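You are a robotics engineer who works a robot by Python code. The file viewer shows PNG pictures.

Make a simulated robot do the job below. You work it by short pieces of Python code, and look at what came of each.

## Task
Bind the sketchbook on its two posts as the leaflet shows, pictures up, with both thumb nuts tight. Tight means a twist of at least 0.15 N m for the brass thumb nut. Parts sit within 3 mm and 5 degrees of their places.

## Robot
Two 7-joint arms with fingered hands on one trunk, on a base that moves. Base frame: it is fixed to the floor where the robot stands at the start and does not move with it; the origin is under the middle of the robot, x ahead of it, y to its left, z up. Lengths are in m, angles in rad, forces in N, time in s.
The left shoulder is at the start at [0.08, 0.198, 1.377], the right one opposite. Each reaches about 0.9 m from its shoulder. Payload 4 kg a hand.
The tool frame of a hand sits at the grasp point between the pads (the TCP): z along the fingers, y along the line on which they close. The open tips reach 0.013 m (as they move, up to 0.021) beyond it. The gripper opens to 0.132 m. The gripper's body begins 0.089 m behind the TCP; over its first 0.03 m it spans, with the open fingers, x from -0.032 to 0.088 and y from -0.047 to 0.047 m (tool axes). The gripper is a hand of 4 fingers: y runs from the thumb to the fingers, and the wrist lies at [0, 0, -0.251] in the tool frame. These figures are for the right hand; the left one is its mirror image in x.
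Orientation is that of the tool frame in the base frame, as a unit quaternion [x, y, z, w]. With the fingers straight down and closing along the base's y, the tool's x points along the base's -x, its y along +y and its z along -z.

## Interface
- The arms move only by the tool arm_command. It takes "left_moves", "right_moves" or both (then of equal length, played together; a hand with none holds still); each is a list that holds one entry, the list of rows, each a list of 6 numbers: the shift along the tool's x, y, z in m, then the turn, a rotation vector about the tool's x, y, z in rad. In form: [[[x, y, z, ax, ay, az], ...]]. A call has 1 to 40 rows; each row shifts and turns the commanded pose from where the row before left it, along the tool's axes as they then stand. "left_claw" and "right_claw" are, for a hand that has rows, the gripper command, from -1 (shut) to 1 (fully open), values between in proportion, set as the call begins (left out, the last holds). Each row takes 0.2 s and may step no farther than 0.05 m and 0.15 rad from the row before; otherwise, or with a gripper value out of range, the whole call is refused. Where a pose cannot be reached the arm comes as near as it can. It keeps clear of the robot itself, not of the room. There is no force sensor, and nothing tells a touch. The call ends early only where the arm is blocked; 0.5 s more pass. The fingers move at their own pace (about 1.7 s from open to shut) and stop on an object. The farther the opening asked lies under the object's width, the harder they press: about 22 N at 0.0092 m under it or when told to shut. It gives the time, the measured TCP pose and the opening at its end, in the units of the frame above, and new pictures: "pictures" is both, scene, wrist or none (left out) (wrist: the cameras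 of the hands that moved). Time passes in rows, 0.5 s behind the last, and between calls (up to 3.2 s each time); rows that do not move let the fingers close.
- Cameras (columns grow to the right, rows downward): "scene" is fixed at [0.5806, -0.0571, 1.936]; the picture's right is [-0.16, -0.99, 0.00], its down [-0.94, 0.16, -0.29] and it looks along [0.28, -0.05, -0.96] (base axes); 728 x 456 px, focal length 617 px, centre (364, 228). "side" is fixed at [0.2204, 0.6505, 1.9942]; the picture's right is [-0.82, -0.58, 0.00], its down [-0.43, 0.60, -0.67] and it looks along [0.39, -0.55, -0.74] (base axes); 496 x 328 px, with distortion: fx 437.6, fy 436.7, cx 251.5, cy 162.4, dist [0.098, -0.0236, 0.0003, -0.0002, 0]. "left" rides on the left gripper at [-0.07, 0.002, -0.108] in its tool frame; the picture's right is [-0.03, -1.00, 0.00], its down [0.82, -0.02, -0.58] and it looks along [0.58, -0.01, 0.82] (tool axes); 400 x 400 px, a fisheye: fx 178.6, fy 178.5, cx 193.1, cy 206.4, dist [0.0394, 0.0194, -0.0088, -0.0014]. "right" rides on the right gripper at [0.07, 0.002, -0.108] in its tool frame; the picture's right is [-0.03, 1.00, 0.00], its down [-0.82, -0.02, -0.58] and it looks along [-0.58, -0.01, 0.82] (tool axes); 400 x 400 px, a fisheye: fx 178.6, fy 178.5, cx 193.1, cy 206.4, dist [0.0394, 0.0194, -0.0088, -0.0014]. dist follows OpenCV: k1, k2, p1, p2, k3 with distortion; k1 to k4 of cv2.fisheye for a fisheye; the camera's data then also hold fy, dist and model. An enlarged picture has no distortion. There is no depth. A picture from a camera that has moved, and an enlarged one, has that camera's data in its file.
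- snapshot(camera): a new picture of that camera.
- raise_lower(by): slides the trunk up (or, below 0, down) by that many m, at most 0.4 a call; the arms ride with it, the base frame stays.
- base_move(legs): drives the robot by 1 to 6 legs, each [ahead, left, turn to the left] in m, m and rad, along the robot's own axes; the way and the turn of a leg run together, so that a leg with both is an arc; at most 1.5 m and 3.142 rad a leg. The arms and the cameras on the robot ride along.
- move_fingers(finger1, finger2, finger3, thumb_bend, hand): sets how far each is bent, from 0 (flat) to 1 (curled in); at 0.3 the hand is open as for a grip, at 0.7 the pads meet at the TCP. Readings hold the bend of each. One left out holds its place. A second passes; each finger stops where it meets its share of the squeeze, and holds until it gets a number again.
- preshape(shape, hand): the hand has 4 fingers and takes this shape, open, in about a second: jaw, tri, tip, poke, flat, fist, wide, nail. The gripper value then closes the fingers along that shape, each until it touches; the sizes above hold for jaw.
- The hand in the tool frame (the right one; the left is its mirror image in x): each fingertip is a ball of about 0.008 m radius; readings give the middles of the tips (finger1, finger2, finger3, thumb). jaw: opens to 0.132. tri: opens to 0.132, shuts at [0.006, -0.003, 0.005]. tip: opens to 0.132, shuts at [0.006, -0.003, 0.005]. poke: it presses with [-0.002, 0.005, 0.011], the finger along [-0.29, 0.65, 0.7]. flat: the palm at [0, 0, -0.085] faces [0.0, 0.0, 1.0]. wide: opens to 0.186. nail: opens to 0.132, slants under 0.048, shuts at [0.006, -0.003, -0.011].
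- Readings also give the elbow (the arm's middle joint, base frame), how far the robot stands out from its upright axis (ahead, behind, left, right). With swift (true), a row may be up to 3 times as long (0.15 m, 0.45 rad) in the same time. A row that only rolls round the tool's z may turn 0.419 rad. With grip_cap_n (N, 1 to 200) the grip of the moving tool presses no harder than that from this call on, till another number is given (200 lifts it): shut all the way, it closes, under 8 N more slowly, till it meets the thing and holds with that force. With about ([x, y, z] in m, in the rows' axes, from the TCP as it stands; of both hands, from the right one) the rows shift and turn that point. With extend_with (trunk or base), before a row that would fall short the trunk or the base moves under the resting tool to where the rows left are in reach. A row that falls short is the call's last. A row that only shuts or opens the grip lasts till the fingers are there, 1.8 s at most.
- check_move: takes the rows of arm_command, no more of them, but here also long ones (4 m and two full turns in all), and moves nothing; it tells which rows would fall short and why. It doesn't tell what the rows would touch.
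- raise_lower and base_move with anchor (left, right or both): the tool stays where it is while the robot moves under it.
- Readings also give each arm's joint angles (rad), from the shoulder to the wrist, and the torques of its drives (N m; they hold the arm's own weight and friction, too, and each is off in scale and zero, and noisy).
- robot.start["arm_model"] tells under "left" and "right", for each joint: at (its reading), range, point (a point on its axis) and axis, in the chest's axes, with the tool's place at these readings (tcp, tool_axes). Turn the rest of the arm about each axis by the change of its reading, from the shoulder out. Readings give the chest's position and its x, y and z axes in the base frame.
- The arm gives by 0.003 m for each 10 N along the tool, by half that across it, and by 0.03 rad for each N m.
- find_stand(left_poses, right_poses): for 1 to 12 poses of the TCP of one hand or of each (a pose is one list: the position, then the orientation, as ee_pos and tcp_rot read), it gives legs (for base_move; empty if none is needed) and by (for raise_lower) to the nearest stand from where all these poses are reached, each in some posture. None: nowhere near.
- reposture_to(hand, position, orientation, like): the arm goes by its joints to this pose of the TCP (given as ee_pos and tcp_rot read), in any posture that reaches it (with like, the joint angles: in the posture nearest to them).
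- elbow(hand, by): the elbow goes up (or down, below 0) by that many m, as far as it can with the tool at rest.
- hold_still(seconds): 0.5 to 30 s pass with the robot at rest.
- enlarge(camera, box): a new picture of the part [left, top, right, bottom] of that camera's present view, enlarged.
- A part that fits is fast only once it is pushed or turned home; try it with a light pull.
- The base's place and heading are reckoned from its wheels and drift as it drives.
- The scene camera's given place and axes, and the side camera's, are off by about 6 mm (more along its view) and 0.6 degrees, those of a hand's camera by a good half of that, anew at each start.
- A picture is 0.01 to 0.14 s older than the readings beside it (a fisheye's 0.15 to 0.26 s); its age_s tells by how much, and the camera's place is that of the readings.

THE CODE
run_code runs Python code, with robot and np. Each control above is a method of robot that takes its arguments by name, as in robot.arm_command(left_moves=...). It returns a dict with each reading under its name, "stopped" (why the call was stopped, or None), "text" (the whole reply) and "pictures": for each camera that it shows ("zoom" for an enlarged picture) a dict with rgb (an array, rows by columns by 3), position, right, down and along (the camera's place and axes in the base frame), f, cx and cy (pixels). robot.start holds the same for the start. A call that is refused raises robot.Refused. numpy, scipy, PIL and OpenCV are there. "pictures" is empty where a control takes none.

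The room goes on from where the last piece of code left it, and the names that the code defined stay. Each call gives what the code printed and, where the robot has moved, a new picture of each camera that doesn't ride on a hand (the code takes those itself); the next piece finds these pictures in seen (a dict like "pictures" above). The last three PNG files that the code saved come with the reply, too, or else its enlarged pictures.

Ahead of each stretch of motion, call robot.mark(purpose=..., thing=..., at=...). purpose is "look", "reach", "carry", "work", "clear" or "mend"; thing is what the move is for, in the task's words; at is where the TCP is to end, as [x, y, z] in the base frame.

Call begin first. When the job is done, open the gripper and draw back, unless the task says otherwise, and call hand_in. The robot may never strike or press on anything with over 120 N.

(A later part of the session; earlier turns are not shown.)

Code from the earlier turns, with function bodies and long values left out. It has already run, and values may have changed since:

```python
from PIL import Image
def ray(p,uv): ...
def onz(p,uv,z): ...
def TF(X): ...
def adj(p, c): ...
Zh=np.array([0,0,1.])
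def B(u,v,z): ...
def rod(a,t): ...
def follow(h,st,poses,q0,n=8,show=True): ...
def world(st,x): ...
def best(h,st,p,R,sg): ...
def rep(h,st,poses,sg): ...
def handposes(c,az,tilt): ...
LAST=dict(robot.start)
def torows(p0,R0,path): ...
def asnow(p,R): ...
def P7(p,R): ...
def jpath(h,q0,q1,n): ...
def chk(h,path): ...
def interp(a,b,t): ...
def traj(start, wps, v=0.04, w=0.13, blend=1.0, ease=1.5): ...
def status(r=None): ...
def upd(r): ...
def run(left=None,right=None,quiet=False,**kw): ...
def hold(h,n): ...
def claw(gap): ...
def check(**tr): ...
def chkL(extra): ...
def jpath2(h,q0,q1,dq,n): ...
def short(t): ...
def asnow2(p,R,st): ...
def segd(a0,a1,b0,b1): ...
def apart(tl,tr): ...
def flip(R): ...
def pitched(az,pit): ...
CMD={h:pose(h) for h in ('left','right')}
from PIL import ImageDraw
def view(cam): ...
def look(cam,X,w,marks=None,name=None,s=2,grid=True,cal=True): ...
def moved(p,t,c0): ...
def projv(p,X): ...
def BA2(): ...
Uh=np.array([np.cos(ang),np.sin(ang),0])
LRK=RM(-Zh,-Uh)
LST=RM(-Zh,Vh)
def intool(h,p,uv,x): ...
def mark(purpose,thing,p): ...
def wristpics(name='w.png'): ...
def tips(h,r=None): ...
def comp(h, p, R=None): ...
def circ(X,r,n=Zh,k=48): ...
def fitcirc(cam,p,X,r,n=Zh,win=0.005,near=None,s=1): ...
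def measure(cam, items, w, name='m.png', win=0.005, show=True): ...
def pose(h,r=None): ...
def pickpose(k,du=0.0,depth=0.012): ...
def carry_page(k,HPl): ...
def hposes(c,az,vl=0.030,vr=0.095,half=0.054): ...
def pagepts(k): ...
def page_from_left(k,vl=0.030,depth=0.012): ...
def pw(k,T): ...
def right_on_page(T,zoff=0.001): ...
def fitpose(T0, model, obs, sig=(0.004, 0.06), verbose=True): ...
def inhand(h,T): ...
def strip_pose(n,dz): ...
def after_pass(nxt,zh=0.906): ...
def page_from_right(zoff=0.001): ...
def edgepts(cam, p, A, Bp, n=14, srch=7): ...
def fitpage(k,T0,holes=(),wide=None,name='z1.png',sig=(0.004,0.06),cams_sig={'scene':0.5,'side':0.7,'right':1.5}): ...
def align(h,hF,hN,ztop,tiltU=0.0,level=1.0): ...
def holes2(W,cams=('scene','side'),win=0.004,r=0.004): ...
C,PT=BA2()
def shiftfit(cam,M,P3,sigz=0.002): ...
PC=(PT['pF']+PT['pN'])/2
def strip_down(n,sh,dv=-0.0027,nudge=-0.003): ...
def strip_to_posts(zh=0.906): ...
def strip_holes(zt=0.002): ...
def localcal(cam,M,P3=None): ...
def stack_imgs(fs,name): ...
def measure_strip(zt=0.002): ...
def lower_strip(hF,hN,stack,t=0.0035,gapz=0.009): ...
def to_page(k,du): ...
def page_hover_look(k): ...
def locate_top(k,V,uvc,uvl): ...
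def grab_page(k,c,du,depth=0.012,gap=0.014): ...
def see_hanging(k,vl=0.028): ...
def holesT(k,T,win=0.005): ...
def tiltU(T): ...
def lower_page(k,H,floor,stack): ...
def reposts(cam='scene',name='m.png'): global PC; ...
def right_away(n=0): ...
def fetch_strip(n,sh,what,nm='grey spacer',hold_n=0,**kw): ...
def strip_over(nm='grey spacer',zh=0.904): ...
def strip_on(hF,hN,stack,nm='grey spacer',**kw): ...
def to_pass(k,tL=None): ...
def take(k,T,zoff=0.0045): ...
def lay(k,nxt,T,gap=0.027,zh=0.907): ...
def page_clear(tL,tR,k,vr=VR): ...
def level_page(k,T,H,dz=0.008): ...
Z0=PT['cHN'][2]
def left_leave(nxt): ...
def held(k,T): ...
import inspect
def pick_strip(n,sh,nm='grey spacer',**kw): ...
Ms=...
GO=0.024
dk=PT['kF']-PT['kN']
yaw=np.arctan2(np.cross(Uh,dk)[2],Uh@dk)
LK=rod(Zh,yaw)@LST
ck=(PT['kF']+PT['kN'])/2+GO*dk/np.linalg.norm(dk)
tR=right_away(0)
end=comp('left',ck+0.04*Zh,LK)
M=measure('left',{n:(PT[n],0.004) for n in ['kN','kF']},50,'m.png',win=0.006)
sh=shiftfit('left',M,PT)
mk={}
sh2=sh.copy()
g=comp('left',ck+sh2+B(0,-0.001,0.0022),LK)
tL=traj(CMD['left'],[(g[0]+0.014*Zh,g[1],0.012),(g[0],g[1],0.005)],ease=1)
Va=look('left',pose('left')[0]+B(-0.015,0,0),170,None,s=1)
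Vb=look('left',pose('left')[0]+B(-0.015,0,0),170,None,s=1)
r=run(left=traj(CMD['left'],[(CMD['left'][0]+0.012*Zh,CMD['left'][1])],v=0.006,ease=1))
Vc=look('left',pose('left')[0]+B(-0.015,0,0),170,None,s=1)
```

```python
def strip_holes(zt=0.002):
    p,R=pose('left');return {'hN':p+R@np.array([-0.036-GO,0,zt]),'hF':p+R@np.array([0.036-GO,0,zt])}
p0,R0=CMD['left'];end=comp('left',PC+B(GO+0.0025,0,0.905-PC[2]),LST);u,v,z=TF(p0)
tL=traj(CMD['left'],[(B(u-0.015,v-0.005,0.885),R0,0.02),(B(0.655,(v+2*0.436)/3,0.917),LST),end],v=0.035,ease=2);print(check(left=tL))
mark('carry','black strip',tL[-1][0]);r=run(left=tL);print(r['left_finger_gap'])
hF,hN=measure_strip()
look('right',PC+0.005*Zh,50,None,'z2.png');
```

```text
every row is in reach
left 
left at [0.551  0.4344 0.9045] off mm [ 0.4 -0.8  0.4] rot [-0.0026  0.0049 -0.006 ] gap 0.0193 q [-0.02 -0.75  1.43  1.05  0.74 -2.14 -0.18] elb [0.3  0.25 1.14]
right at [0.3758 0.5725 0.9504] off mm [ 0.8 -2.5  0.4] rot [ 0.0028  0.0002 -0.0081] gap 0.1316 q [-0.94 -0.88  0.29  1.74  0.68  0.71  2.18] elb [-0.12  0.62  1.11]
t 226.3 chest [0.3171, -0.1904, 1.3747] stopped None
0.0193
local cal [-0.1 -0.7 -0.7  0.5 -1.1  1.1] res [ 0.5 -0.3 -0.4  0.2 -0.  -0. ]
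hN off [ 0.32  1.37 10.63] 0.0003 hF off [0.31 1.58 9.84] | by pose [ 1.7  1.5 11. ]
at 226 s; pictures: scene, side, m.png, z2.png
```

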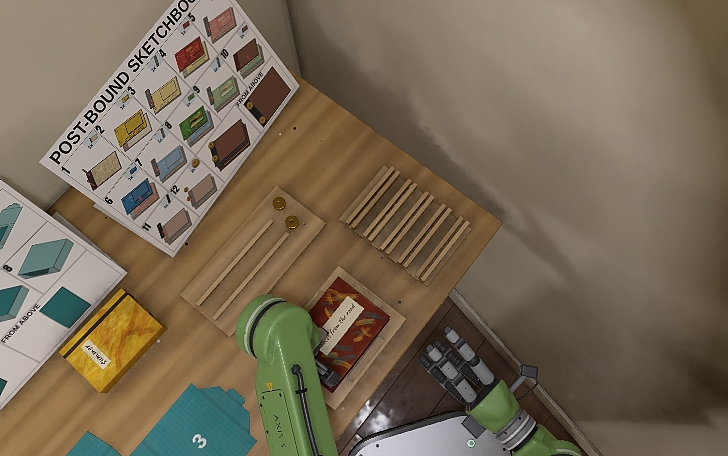

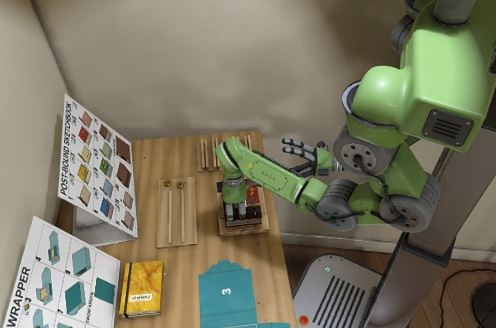

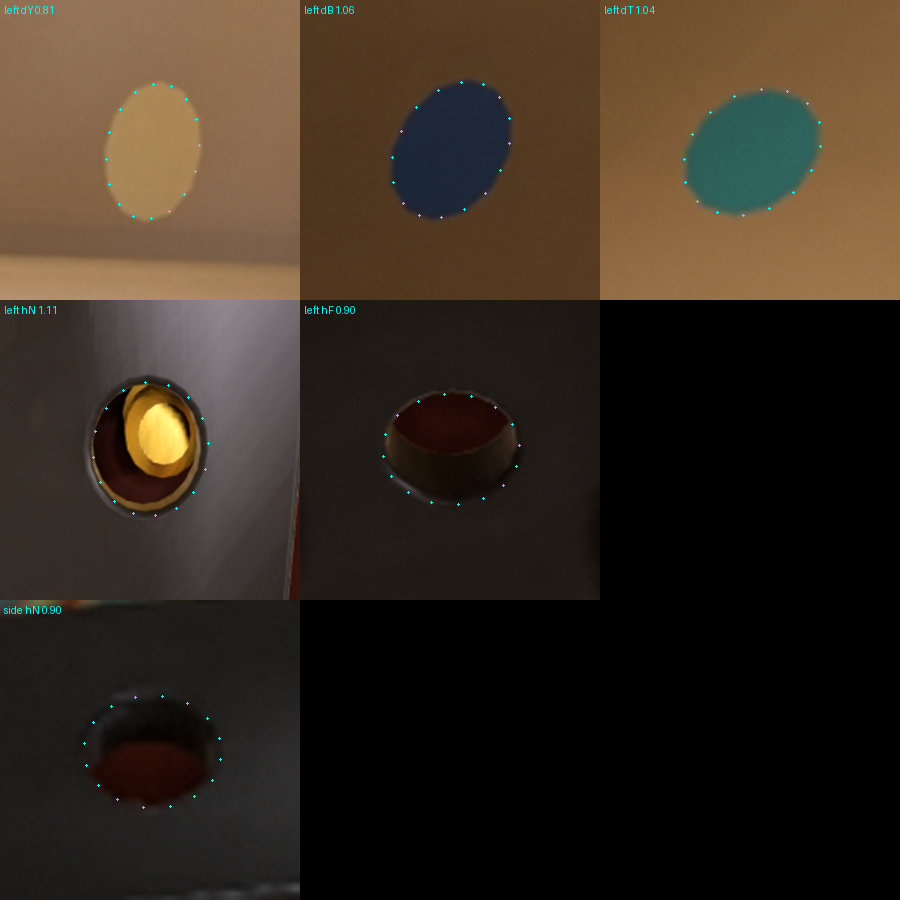

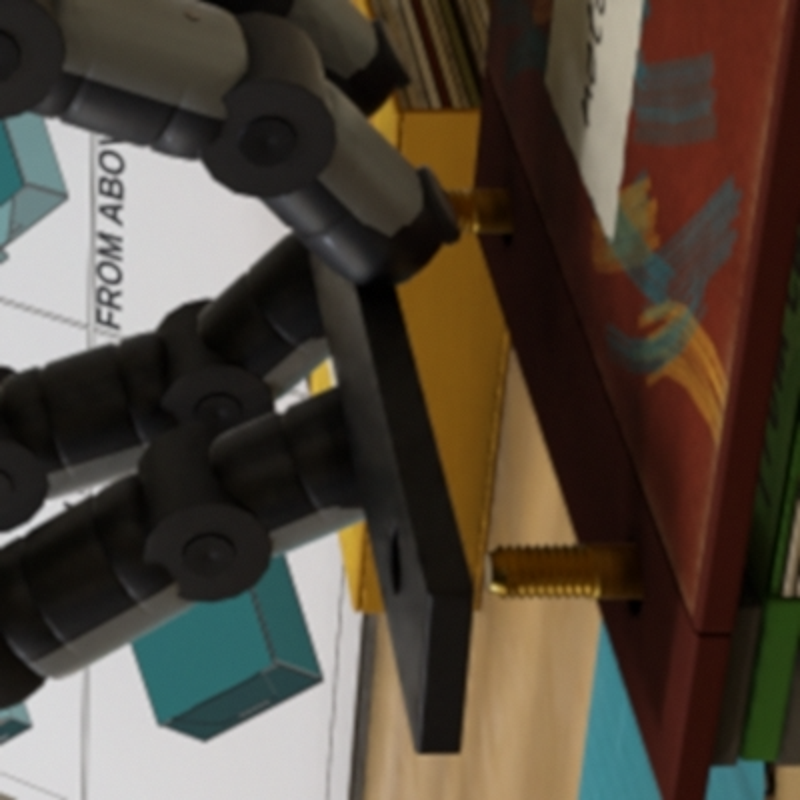

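```python
strip_on(hF,hN,Z0+0.036,nm='black strip',t=0.005,gapz=0.0075)
```

```text
left at [0.5488 0.432  0.8904] off mm [-1.4 -1.6 -0.8] rot [0.0016 0.0048 0.0007] gap 0.0189 q [-0.02 -0.74  1.39  1.06  0.71 -2.1  -0.2 ] elb [0.3  0.25 1.14]
right at [0.3755 0.5724 0.9505] off mm [ 0.5 -2.6  0.5] rot [ 0.0028  0.0002 -0.0081] gap 0.1316 q [-0.94 -0.88  0.29  1.74  0.68  0.71  2.18] elb [-0.12  0.62  1.11]
t 227.7 chest [0.3167, -0.1904, 1.3747] stopped None
at 228 s; pictures: scene, side, z1.png
```

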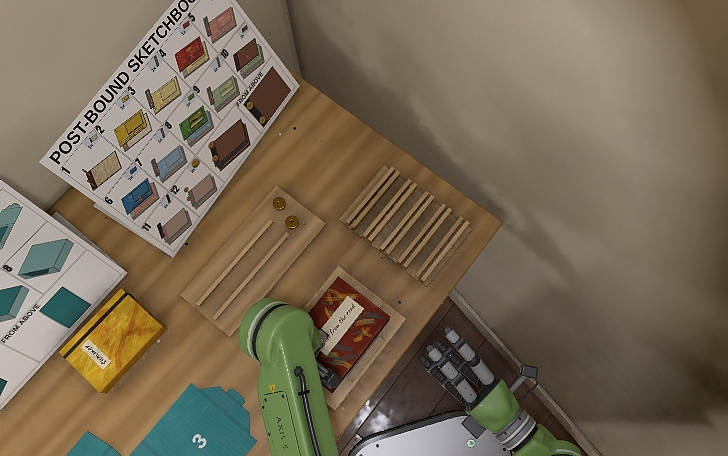

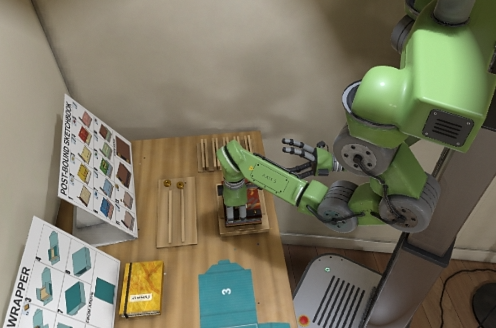

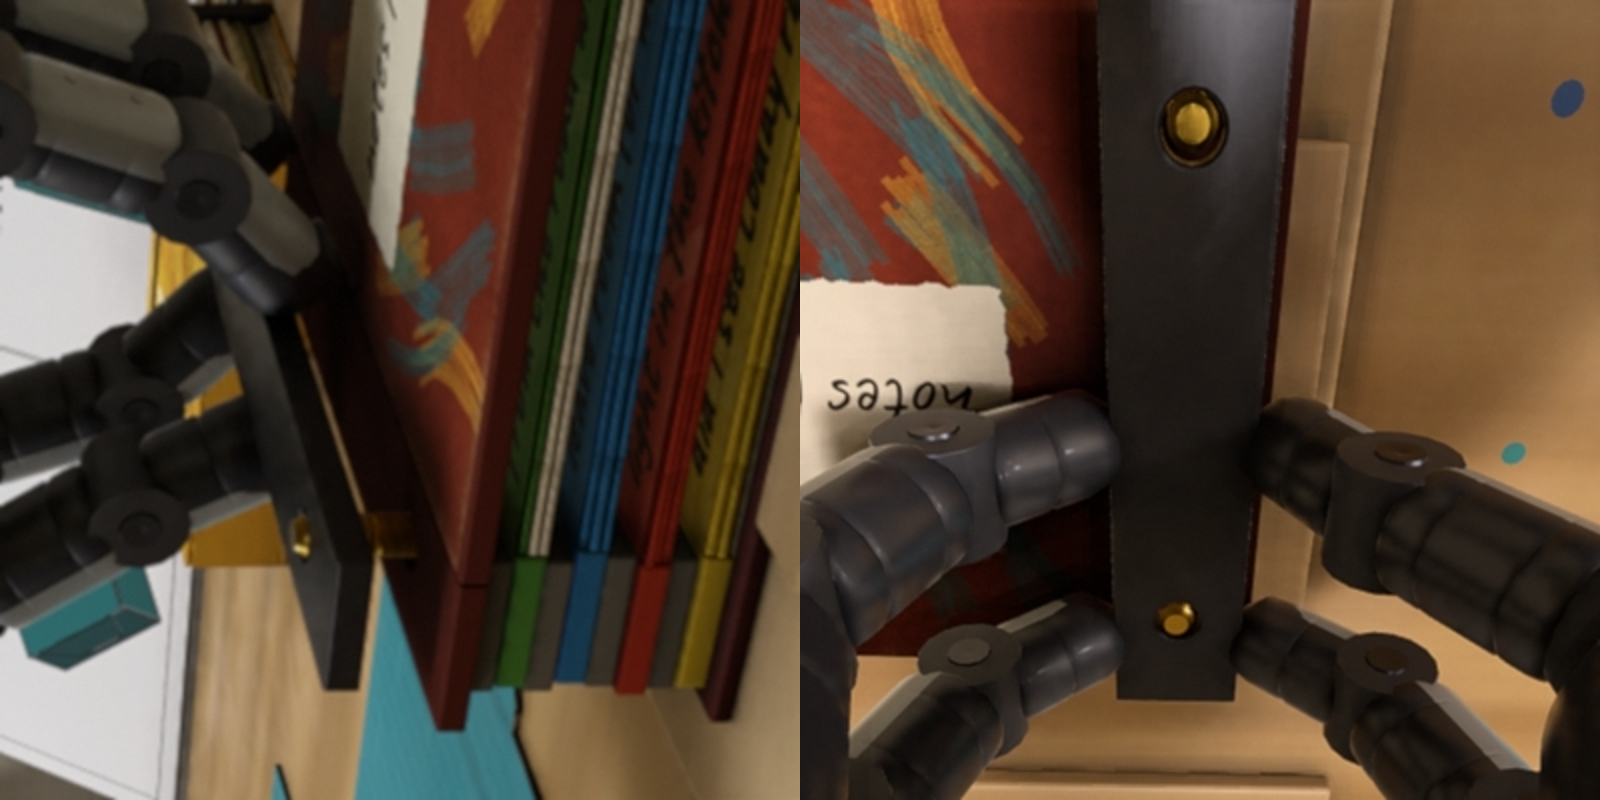

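```python
print(TF(LRK[:,0]),TF(LRK[:,1]),TF(LST[:,0]),TF(LST[:,1]))
print(LAST["left joints allow a turn about the tool's z of"],LAST['trunk travel left (down, up)'])
print([ (j['range']) for j in robot.start['arm_model']['left']['joints']] if 'joints' in robot.start['arm_model']['left'] else robot.start['arm_model']['left'])
NX=np.array([-0.018,0,0.005])
def nutpose(c,R): return c-R@NX,R
def yawR(a): return rod(-Zh,a)@LST   # a: clockwise from above
def cm(wps):
    return robot.check_move(left_moves=[torows(*CMD['left'],wps)])['text'].split('fingertips at')[0]
for n in('nN','nF'):
    g=nutpose(PT[n]-0.001*Zh,LRK);print(n,TF(g[0]),cm([(CMD['left'][0]+0.03*Zh,LST),(g[0]+0.04*Zh,g[1]),g]))
for n in('pN','pF'):
    c=PT[n]+0.004*Zh
    w=[nutpose(c+0.02*Zh,yawR(0)),nutpose(c+0.02*Zh,yawR(-1.5))]+[nutpose(c,yawR(a)) for a in np.linspace(-2.9,2.6,16)]
    print(n,cm(w))
print('side cam',TF(view('side')['position']),'right cam',TF(view('right')['position']))
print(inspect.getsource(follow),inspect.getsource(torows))
```

```text
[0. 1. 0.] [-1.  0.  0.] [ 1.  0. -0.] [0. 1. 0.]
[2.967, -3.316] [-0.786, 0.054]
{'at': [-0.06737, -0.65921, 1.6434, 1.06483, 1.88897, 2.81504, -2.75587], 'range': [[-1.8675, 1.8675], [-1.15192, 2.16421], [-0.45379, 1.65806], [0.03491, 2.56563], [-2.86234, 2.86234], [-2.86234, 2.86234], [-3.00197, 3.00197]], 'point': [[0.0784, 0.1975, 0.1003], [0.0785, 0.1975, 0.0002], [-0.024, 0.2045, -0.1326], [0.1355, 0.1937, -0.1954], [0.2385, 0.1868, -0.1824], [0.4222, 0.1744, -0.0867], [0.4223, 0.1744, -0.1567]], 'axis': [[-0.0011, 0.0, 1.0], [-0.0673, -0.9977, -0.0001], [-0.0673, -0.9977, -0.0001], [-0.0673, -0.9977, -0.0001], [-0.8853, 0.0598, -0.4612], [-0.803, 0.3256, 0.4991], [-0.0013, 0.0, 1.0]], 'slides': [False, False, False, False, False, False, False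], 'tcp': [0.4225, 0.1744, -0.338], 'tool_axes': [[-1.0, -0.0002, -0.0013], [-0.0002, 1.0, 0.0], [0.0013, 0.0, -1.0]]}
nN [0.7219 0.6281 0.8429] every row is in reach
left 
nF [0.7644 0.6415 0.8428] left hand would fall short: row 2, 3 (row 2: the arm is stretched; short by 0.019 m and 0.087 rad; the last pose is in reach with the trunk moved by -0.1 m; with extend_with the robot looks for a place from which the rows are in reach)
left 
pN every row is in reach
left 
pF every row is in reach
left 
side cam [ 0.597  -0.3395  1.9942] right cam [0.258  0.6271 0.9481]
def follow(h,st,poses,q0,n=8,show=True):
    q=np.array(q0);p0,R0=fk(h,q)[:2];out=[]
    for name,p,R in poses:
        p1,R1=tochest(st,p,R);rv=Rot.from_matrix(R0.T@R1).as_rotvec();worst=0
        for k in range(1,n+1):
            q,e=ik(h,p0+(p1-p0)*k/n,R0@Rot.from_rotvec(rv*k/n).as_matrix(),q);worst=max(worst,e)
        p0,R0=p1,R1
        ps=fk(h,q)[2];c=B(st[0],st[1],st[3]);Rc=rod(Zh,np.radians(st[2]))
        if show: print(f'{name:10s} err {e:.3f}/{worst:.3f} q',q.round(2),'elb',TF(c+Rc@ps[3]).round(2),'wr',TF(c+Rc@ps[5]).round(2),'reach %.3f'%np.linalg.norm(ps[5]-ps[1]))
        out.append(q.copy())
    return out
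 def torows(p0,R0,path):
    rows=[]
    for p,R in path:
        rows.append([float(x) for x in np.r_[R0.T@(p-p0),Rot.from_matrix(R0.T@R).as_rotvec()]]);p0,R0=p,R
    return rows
at 228 s; pictures: scene, side
```

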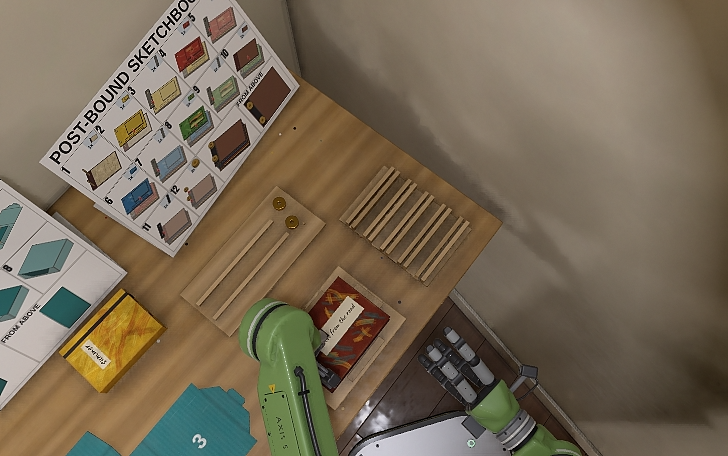

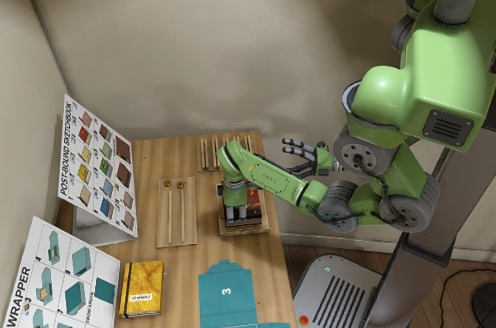

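```python
RN=yawR(np.radians(87))
g=nutpose(PT['nN']+0.022*Zh,RN);end=comp('left',*g)
p0,R0=CMD['left'];u,v,z=TF(p0)
tL=hold('left',2)+traj(CMD['left'],[(B(u,v,0.918),R0,0.02),(B(0.66,0.55,0.915),yawR(0.95)),(end[0]+B(-0.004,-0.004,0.018),end[1]),(end[0],end[1],0.015)],v=0.04,w=0.14)
print(len(tL),check(left=tL),TF(RN[:,1]))
mark('reach','brass thumb nut',tL[-1][0])
r=run(left=tL,left_claw=claw(0.030));print(r['left_fingertips'],r['left_bend'])
reposts(name='m2.png')
look('left',PT['nN']+B(0.01,0.008,0),150,{n:PT[n] for n in('nN','nF')},'z1.png')
look('right',PC-0.008*Zh,50,{n:PT[n] for n in('pN','pF')},'z2.png')
look('side',PC-0.02*Zh,80,None,'z3.png');
```

```text
17 every row is in reach
left  [-0.9986  0.0523  0.    ]
left at [0.7256 0.6288 0.8677] off mm [ 1.3 -1.   1.1] rot [-0.0007 -0.0007 -0.0048] gap 0.0302 q [-0.11  0.85  0.19  0.34  0.5  -1.67 -1.85] elb [0.5  0.43 1.21]
right at [0.3759 0.5732 0.9503] off mm [ 0.9 -1.8  0.3] rot [-0.0005 -0.0042 -0.0051] gap 0.1316 q [-0.94 -0.88  0.29  1.74  0.69  0.71  2.18] elb [-0.13  0.62  1.11]
t 232.3 chest [0.3185, -0.1903, 1.3755] stopped None
[[-0.0178, 0.0224, 0.0056], [0.0174, 0.0233, 0.0047], [0.0176, -0.0239, 0.0048], [-0.0178, -0.0231, 0.0057]] [0.61, 0.61, 0.61, 0.61]
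pF moved [2.17 0.93 0.  ]
pN moved [0.11 2.22 0.  ]
at 232 s; pictures: scene, side, z1.png, z2.png, z3.png
```

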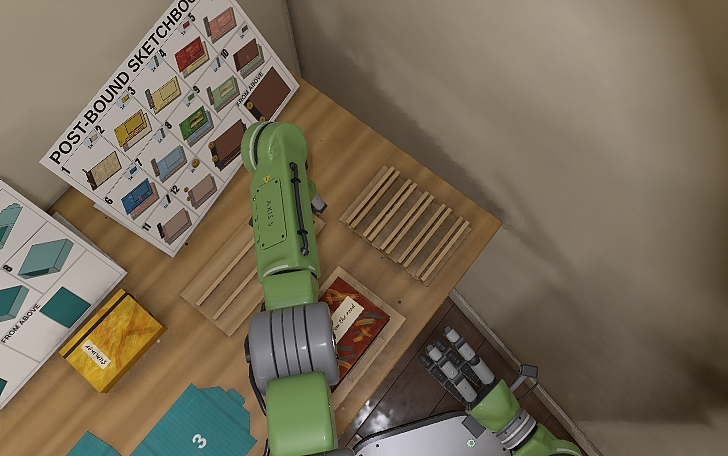

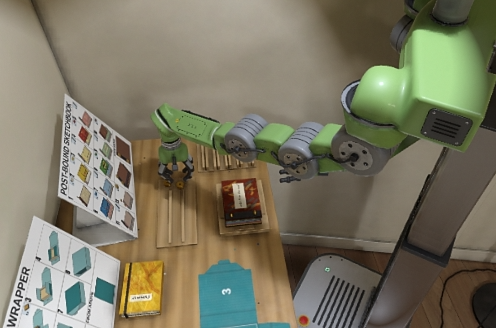

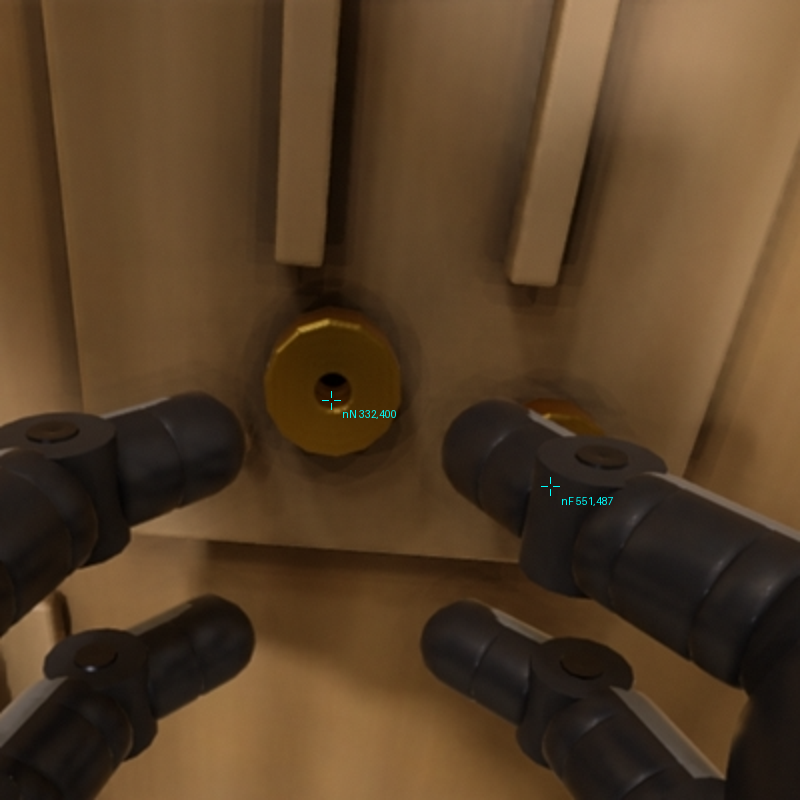

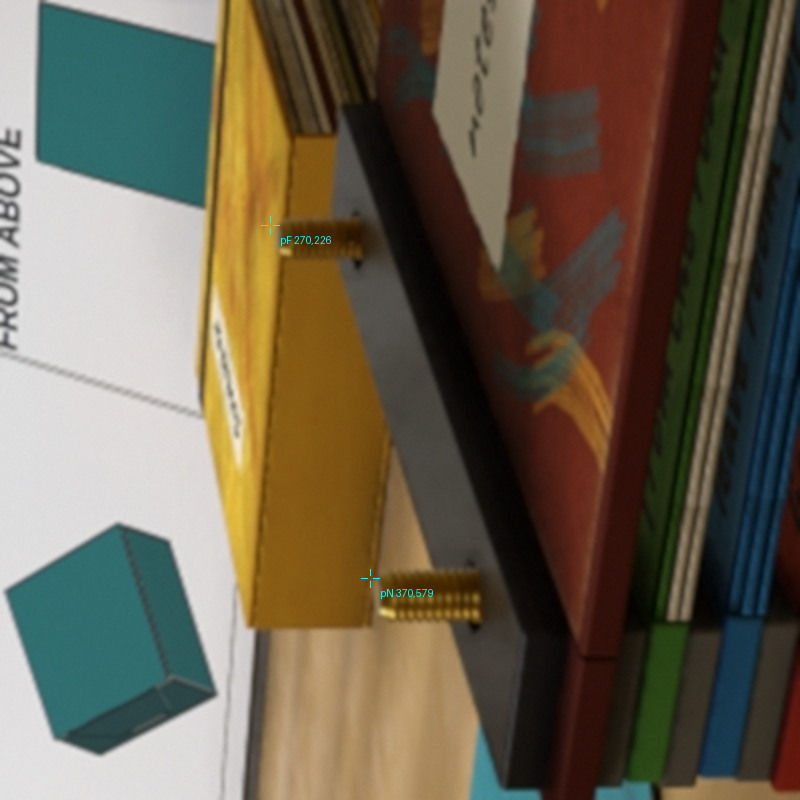

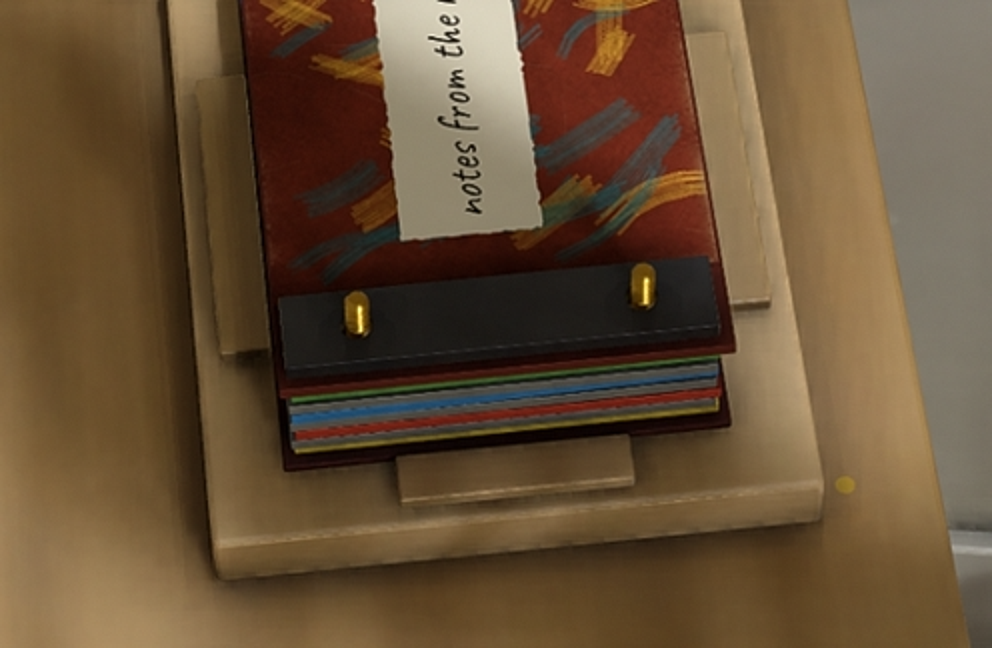

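```python
PT['pF']=PT['pF']-B(0.00217,0.00093,0);PT['pN']=PT['pN']-B(0.00011,0.00222,0);PC=(PT['pF']+PT['pN'])/2
print(TF(PT['pF']),TF(PT['pN']))
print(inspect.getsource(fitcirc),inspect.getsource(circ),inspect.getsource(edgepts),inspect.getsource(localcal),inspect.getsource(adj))
Vn=look('left',PT['nN'],45,None,'z1.png')
```

```text
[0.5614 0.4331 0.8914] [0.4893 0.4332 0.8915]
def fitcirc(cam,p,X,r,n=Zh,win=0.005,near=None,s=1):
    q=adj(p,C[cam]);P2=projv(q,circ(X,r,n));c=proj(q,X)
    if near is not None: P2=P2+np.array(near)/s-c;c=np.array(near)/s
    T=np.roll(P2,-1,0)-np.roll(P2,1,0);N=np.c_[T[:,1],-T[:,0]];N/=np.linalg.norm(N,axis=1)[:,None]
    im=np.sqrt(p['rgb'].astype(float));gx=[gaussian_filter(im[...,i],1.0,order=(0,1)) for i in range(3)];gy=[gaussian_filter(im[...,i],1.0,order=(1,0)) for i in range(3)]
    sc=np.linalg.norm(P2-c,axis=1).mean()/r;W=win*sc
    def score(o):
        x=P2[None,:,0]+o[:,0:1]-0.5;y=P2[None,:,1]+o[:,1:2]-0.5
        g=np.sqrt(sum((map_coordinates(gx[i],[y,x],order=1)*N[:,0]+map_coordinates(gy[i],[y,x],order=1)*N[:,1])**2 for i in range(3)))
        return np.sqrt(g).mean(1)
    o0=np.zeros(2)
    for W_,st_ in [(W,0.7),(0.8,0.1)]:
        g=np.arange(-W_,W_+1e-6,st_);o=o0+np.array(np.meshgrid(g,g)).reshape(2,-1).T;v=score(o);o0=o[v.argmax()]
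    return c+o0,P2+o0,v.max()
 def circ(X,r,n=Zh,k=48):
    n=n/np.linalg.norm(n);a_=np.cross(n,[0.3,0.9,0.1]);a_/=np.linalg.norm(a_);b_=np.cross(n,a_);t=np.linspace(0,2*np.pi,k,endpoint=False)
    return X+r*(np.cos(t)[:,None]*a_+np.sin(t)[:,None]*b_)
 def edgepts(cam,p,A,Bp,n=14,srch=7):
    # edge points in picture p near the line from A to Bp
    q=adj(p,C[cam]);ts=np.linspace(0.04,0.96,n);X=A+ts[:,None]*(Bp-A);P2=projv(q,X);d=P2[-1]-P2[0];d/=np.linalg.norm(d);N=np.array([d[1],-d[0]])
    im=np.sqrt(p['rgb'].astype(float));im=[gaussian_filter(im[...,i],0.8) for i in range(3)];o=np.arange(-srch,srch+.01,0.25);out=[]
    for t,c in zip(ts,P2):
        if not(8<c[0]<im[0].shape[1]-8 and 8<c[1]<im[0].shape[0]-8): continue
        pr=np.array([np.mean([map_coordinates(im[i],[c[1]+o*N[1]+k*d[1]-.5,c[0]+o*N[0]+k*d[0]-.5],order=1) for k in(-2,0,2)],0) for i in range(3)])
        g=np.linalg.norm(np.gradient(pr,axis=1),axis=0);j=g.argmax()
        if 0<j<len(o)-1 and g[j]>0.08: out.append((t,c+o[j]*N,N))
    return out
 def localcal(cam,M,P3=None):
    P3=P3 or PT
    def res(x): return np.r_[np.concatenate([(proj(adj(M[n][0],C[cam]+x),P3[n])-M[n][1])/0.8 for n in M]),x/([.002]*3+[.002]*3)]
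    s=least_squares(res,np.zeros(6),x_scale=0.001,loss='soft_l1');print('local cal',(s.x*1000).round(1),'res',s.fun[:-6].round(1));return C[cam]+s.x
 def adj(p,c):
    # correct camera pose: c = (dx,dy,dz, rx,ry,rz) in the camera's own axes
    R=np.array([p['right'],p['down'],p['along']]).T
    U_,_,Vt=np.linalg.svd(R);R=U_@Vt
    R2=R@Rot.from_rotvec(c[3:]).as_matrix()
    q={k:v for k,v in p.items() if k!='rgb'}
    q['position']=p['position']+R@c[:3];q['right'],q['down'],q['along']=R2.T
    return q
at 232 s; pictures: z1.png
```

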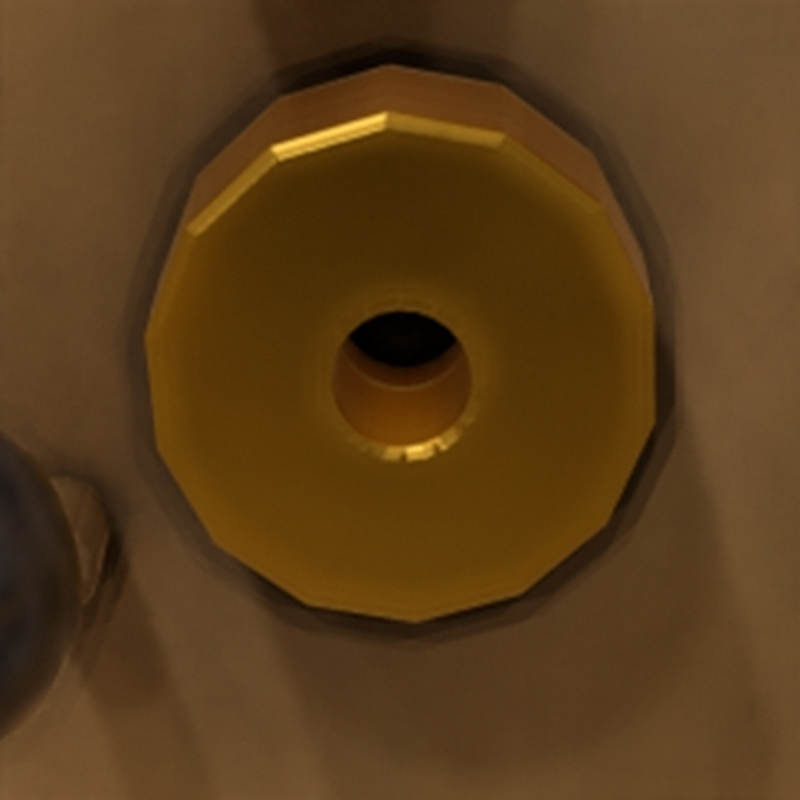

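```python
top=np.array([(386,112),(505,131),(603,205),(655,300),(655,418),(610,525),(525,595),(415,622),(308,605),(213,542),(157,452),(145,345),(187,233),(271,149)])/2
bot={0:(392,65),1:(502,83),2:(593,152),13:(282,97),12:(200,170)}
q=adj(Vn,C['left'])
X=np.array([onz(q,uv,PT['nN'][2]-0.0005) for uv in top]);c=X.mean(0);print('centre',TF(c),'radii',(np.linalg.norm(X-c,axis=1)*1000).round(2))
for i,uv in bot.items():
    o,d=ray(q,np.array(uv)/2);s_=((X[i]-o)[:2]@d[:2])/(d[:2]@d[:2]);print(i,(o+s_*d)[2].round(4))
print('peg',TF(onz(q,np.array([60,540])/2,0.836)))
p,R=pose('left');print('in tool',R.T@(c-p))
print('corner angles in tool',np.degrees([np.arctan2(*(R.T@(x-c))[1::-1]) for x in X]).round(0))
# size from the scene camera picture taken before
Xs=onz(adj(Ms['nN'][0],C['scene']),Ms['nN'][1],PT['nN'][2]);im=Image.fromarray(Ms['nN'][0]['rgb']).resize((1456,912),Image.BICUBIC);im.save('z1.png')
```

```text
centre [0.7219 0.6087 0.8384] radii [12.35 12.41 12.35 12.44 12.24 12.45 12.43 12.31 12.33 12.35 12.37 12.28 12.12 12.25]
0 0.8299
1 0.8299
2 0.8295
13 0.8292
12 0.8281
peg [0.7055 0.619  0.836 ]
in tool [-0.0201  0.0024  0.0294]
corner angles in tool [ 175. -159. -133. -109.  -83.  -56.  -31.   -4.   21.   48.   72.   97.  124.  150.]
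at 232 s; pictures: z1.png
```

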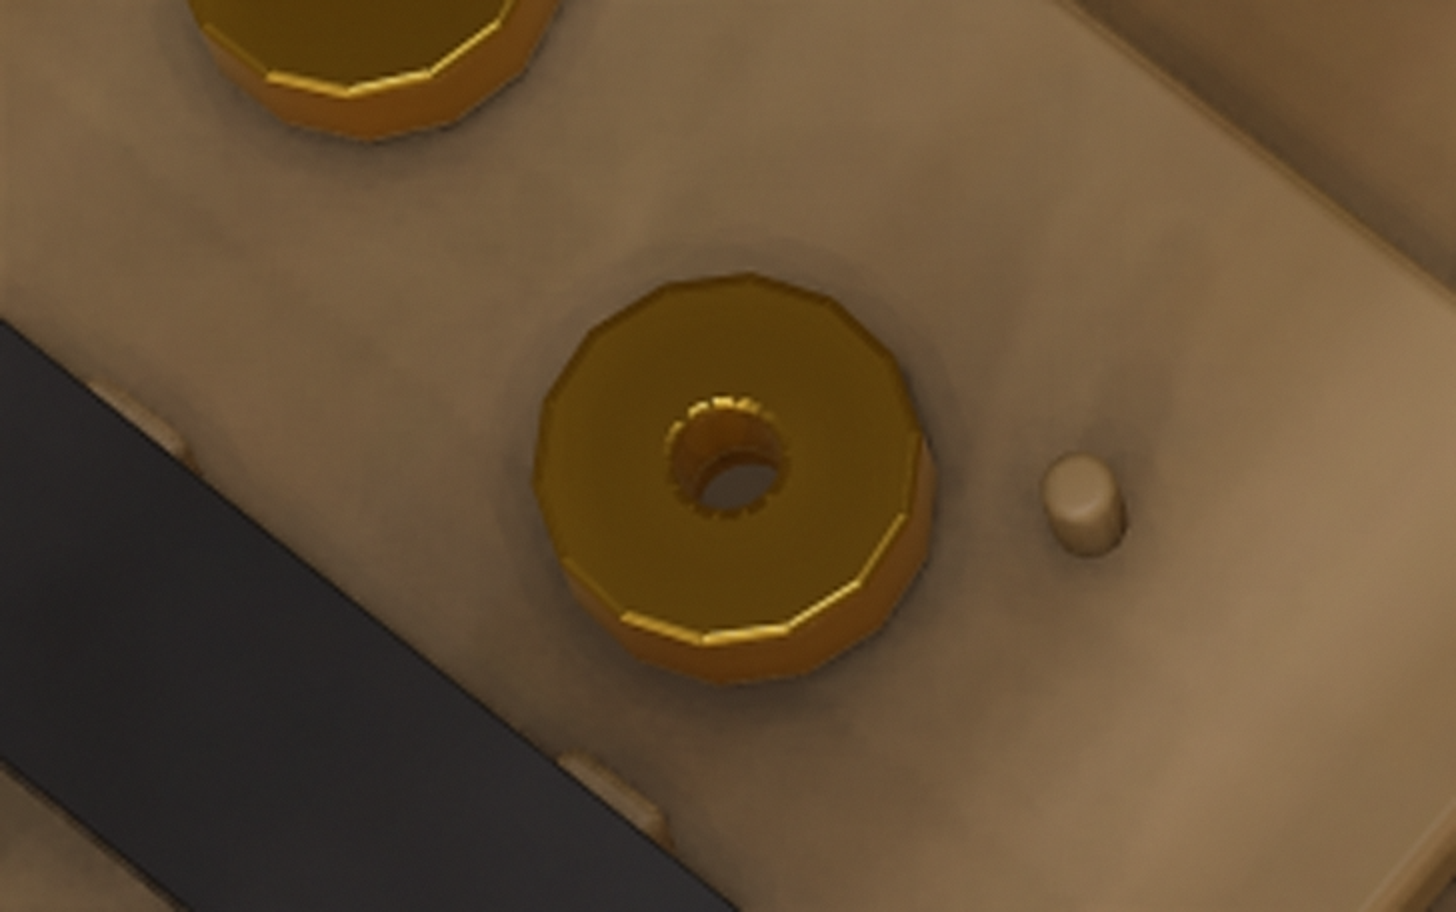

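```python
RN=yawR(np.radians(88));cn=c.copy();cn[2]=0.8370
g=comp('left',*nutpose(cn,RN))
tL=traj(CMD['left'],[(g[0]+0.014*Zh,g[1],0.01),(g[0],g[1],0.004)],ease=1)
print(check(left=tL));tq0=LAST['left_joint torques']
mark('reach','brass thumb nut',tL[-1][0])
r=run(left=tL);print(tq0,r['left_joint torques'],r['left_fingertips'])
def toolmarks(z=0.005):
    p,R=pose('left');return {'mid':p+R@np.array([-0.0178,0,z])}
Va=look('left',toolmarks()['mid'],90,toolmarks(0.004),'z1.png')
look('side',toolmarks()['mid'],45,None,'z2.png');
```

```text
every row is in reach
left 
left at [0.7222 0.6264 0.8433] off mm [ 0.9 -1.2  2.4] rot [ 0.0027  0.0022 -0.0035] gap 0.0302 q [-0.11  0.92  0.06  0.32  0.46 -1.55 -1.92] elb [0.51 0.44 1.21]
right at [0.3775 0.5729 0.9501] off mm [ 2.5 -2.1  0.1] rot [-0.0005 -0.0042 -0.0051] gap 0.1316 q [-0.94 -0.88  0.29  1.74  0.69  0.71  2.18] elb [-0.13  0.62  1.11]
t 233.8 chest [0.3185, -0.1904, 1.3755] stopped None
[-0.15, 18.21, 11.36, 6.55, -0.19, 0.06, 0.1] [0.24, 18.8, 10.96, 6.54, 0.0, -0.05, 0.05] [[-0.0178, 0.0224, 0.0056], [0.0174, 0.0233, 0.0047], [0.0176, -0.0239, 0.0048], [-0.0178, -0.0231, 0.0057]]
at 234 s; pictures: scene, side, z1.png, z2.png
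```

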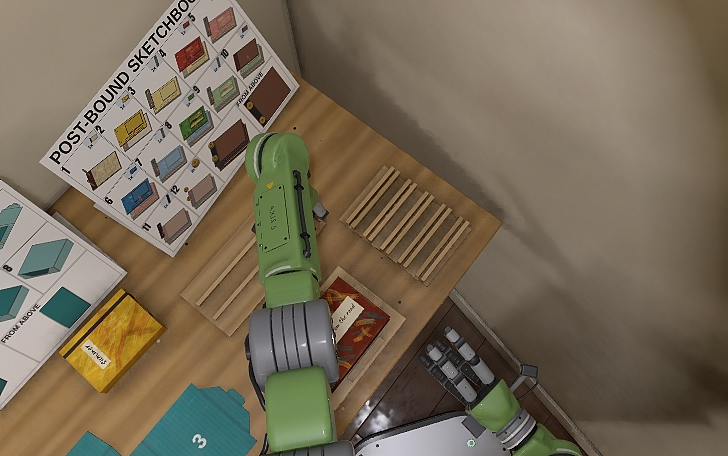

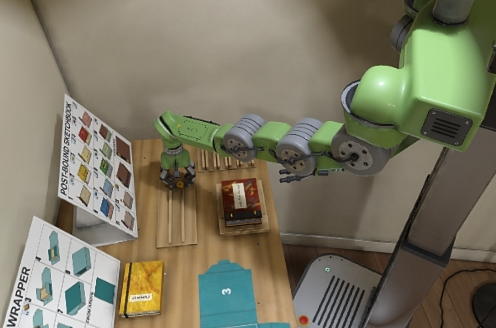

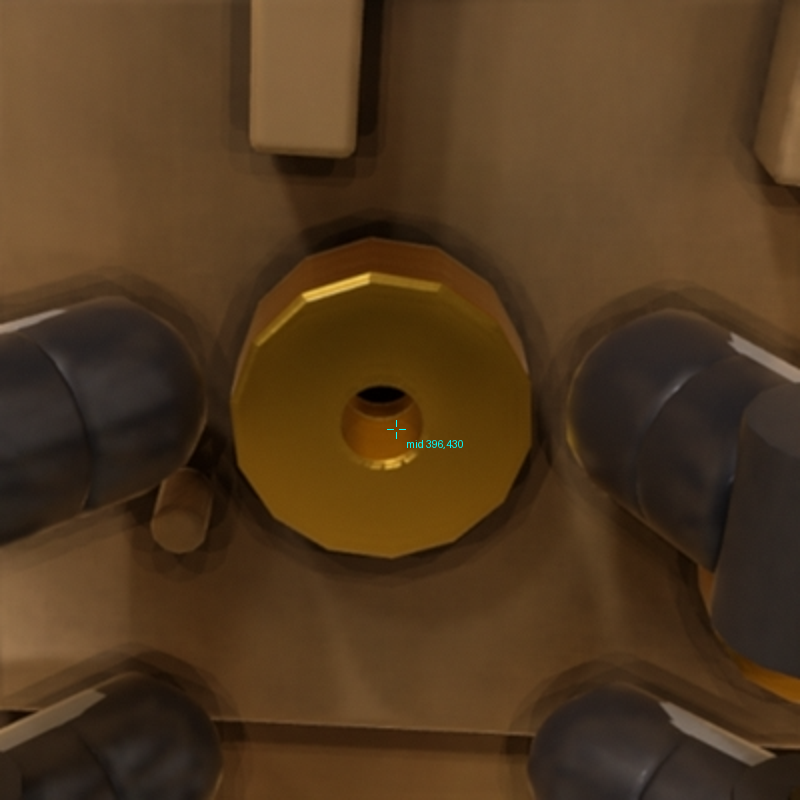

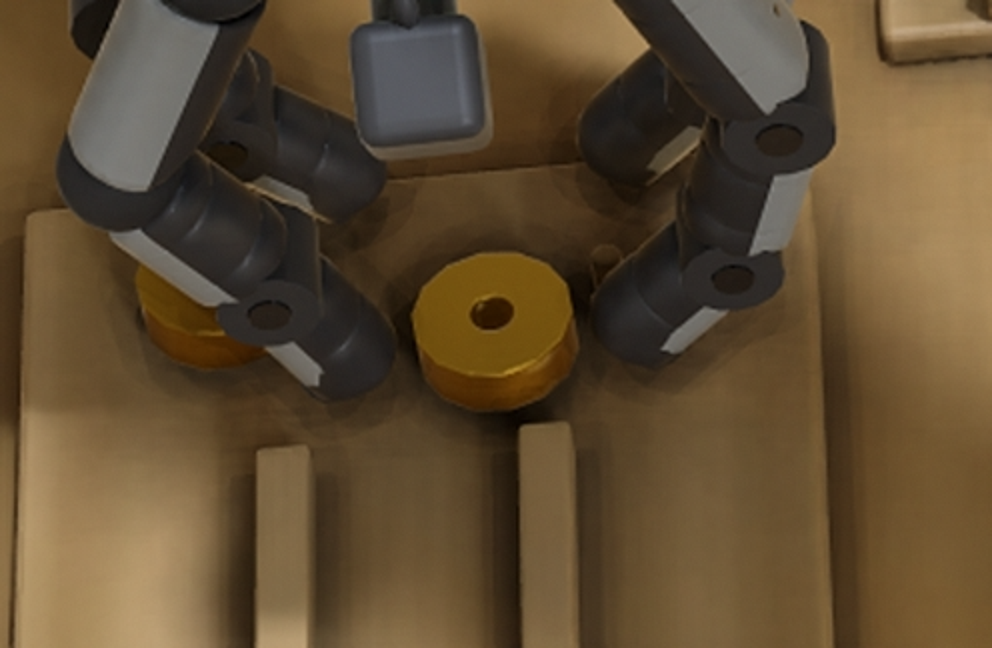

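```python
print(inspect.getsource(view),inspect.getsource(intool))
p0=view('left');p,R=pose('left')
print('cam in tool by LAST',R.T@(p0['position']-p),R.T@np.array([p0['right'],p0['down'],p0['along']]).T)
s0=robot.start;ps=s0['pictures'].get('left');print(s0['pictures'].keys())
print(TF(Va['position']-p0['position']))
def overlay(cam,pic,circles,name):
    q=adj(pic,C[cam]);im=pic['im'].copy();s=im.width/pic['rgb'].shape[1];d=ImageDraw.Draw(im)
    for X,r_,nn in circles:
        if nn is None: nn=X-q['position']
        for x,y in projv(q,circ(X,r_,nn))*s: d.ellipse([x-1,y-1,x+1,y+1],fill=(0,255,255))
    im.save(name)
cs=[(t,0.008,None) for t in tips('left')]+[(B(0.7219,0.6092,0.8384),0.0123,Zh)]
overlay('left',Va,cs,'z1.png');Vb=look('side',toolmarks()['mid'],45);overlay('side',Vb,cs,'z2.png')
```

```text
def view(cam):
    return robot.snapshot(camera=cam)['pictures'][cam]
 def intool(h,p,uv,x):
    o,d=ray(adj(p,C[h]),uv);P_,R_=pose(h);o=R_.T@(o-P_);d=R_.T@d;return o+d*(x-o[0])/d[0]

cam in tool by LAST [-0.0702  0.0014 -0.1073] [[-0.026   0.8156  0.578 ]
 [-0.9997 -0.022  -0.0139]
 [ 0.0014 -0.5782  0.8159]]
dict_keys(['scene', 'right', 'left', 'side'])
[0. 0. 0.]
at 234 s; pictures: z1.png, z2.png
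```

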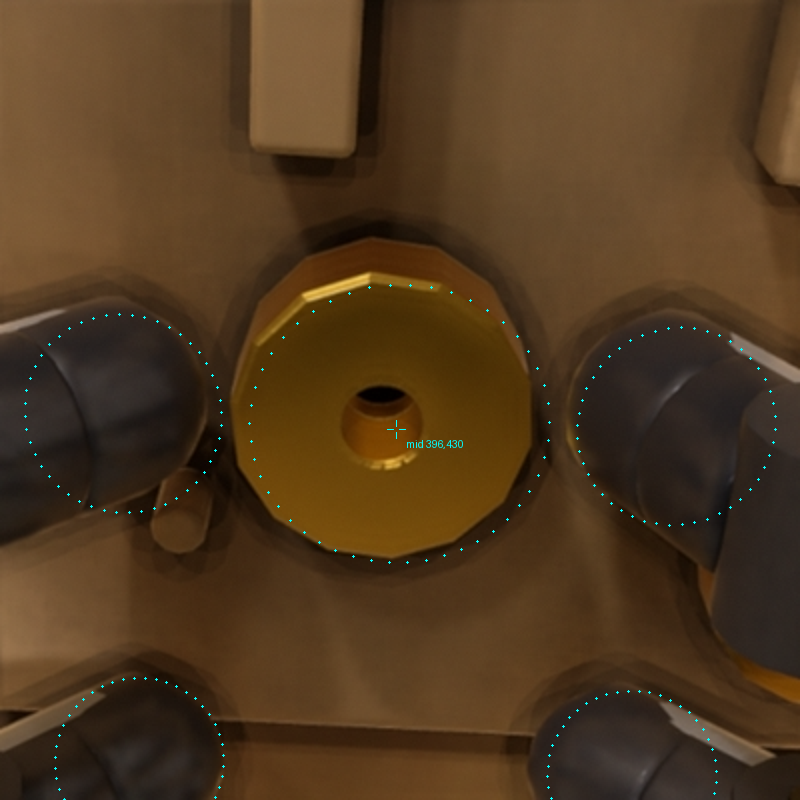

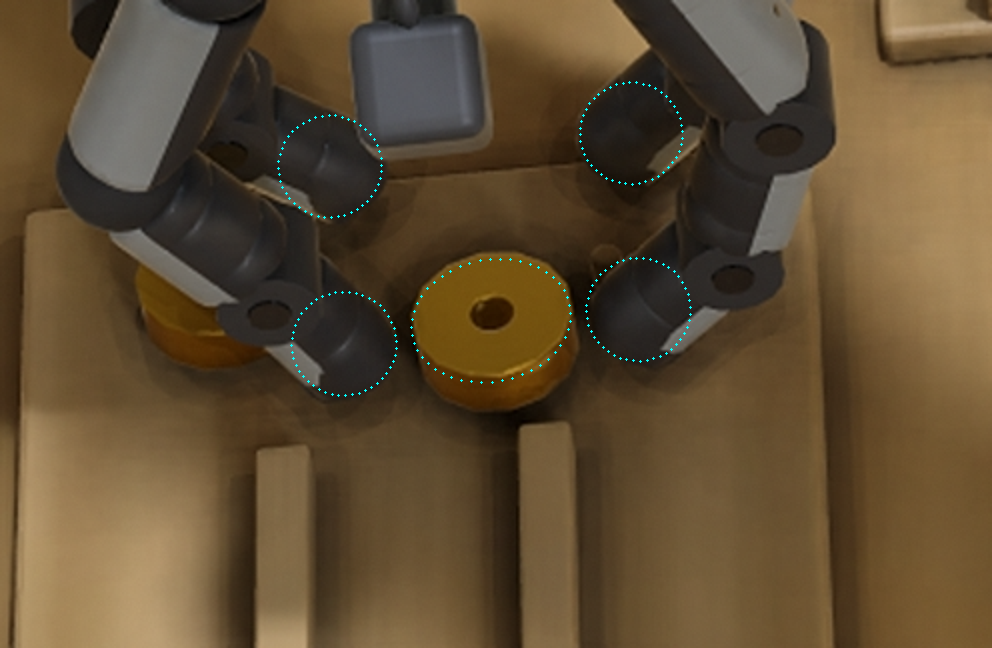

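```python
p0,R0=CMD['left']
mark('reach','brass thumb nut',pose('left')[0]+B(0,0.0016,-0.0015))
r=run(left=[(p0+B(-0.0002,0.0017,-0.0008),R0),(p0+B(-0.0003,0.0017,-0.0018),R0)]);print(r['left_joint torques'])
Va=look('left',toolmarks()['mid'],90,None);Vb=look('side',toolmarks()['mid'],45)
cs=[(t,0.008,None) for t in tips('left')]+[(B(0.7219,0.6102,0.8384),0.0123,Zh)]
overlay('left',Va,cs,'z1.png');overlay('side',Vb,cs,'z2.png')
```

```text
left at [0.7225 0.6292 0.8422] off mm [ 1.5 -0.1  3.1] rot [ 0.0019  0.0003 -0.0035] gap 0.0304 q [-0.11  0.99 -0.02  0.3   0.44 -1.51 -1.93] elb [0.51 0.44 1.22]
right at [0.377  0.5726 0.9502] off mm [ 2.  -2.4  0.2] rot [ 0.0014 -0.0023 -0.0057] gap 0.1316 q [-0.94 -0.88  0.29  1.74  0.69  0.71  2.18] elb [-0.13  0.62  1.11]
t 234.3 chest [0.3164, -0.1908, 1.3743] stopped None
[-0.2, 17.43, 9.73, 4.55, 0.02, 0.26, 0.02]
at 234 s; pictures: scene, side, z1.png, z2.png
```

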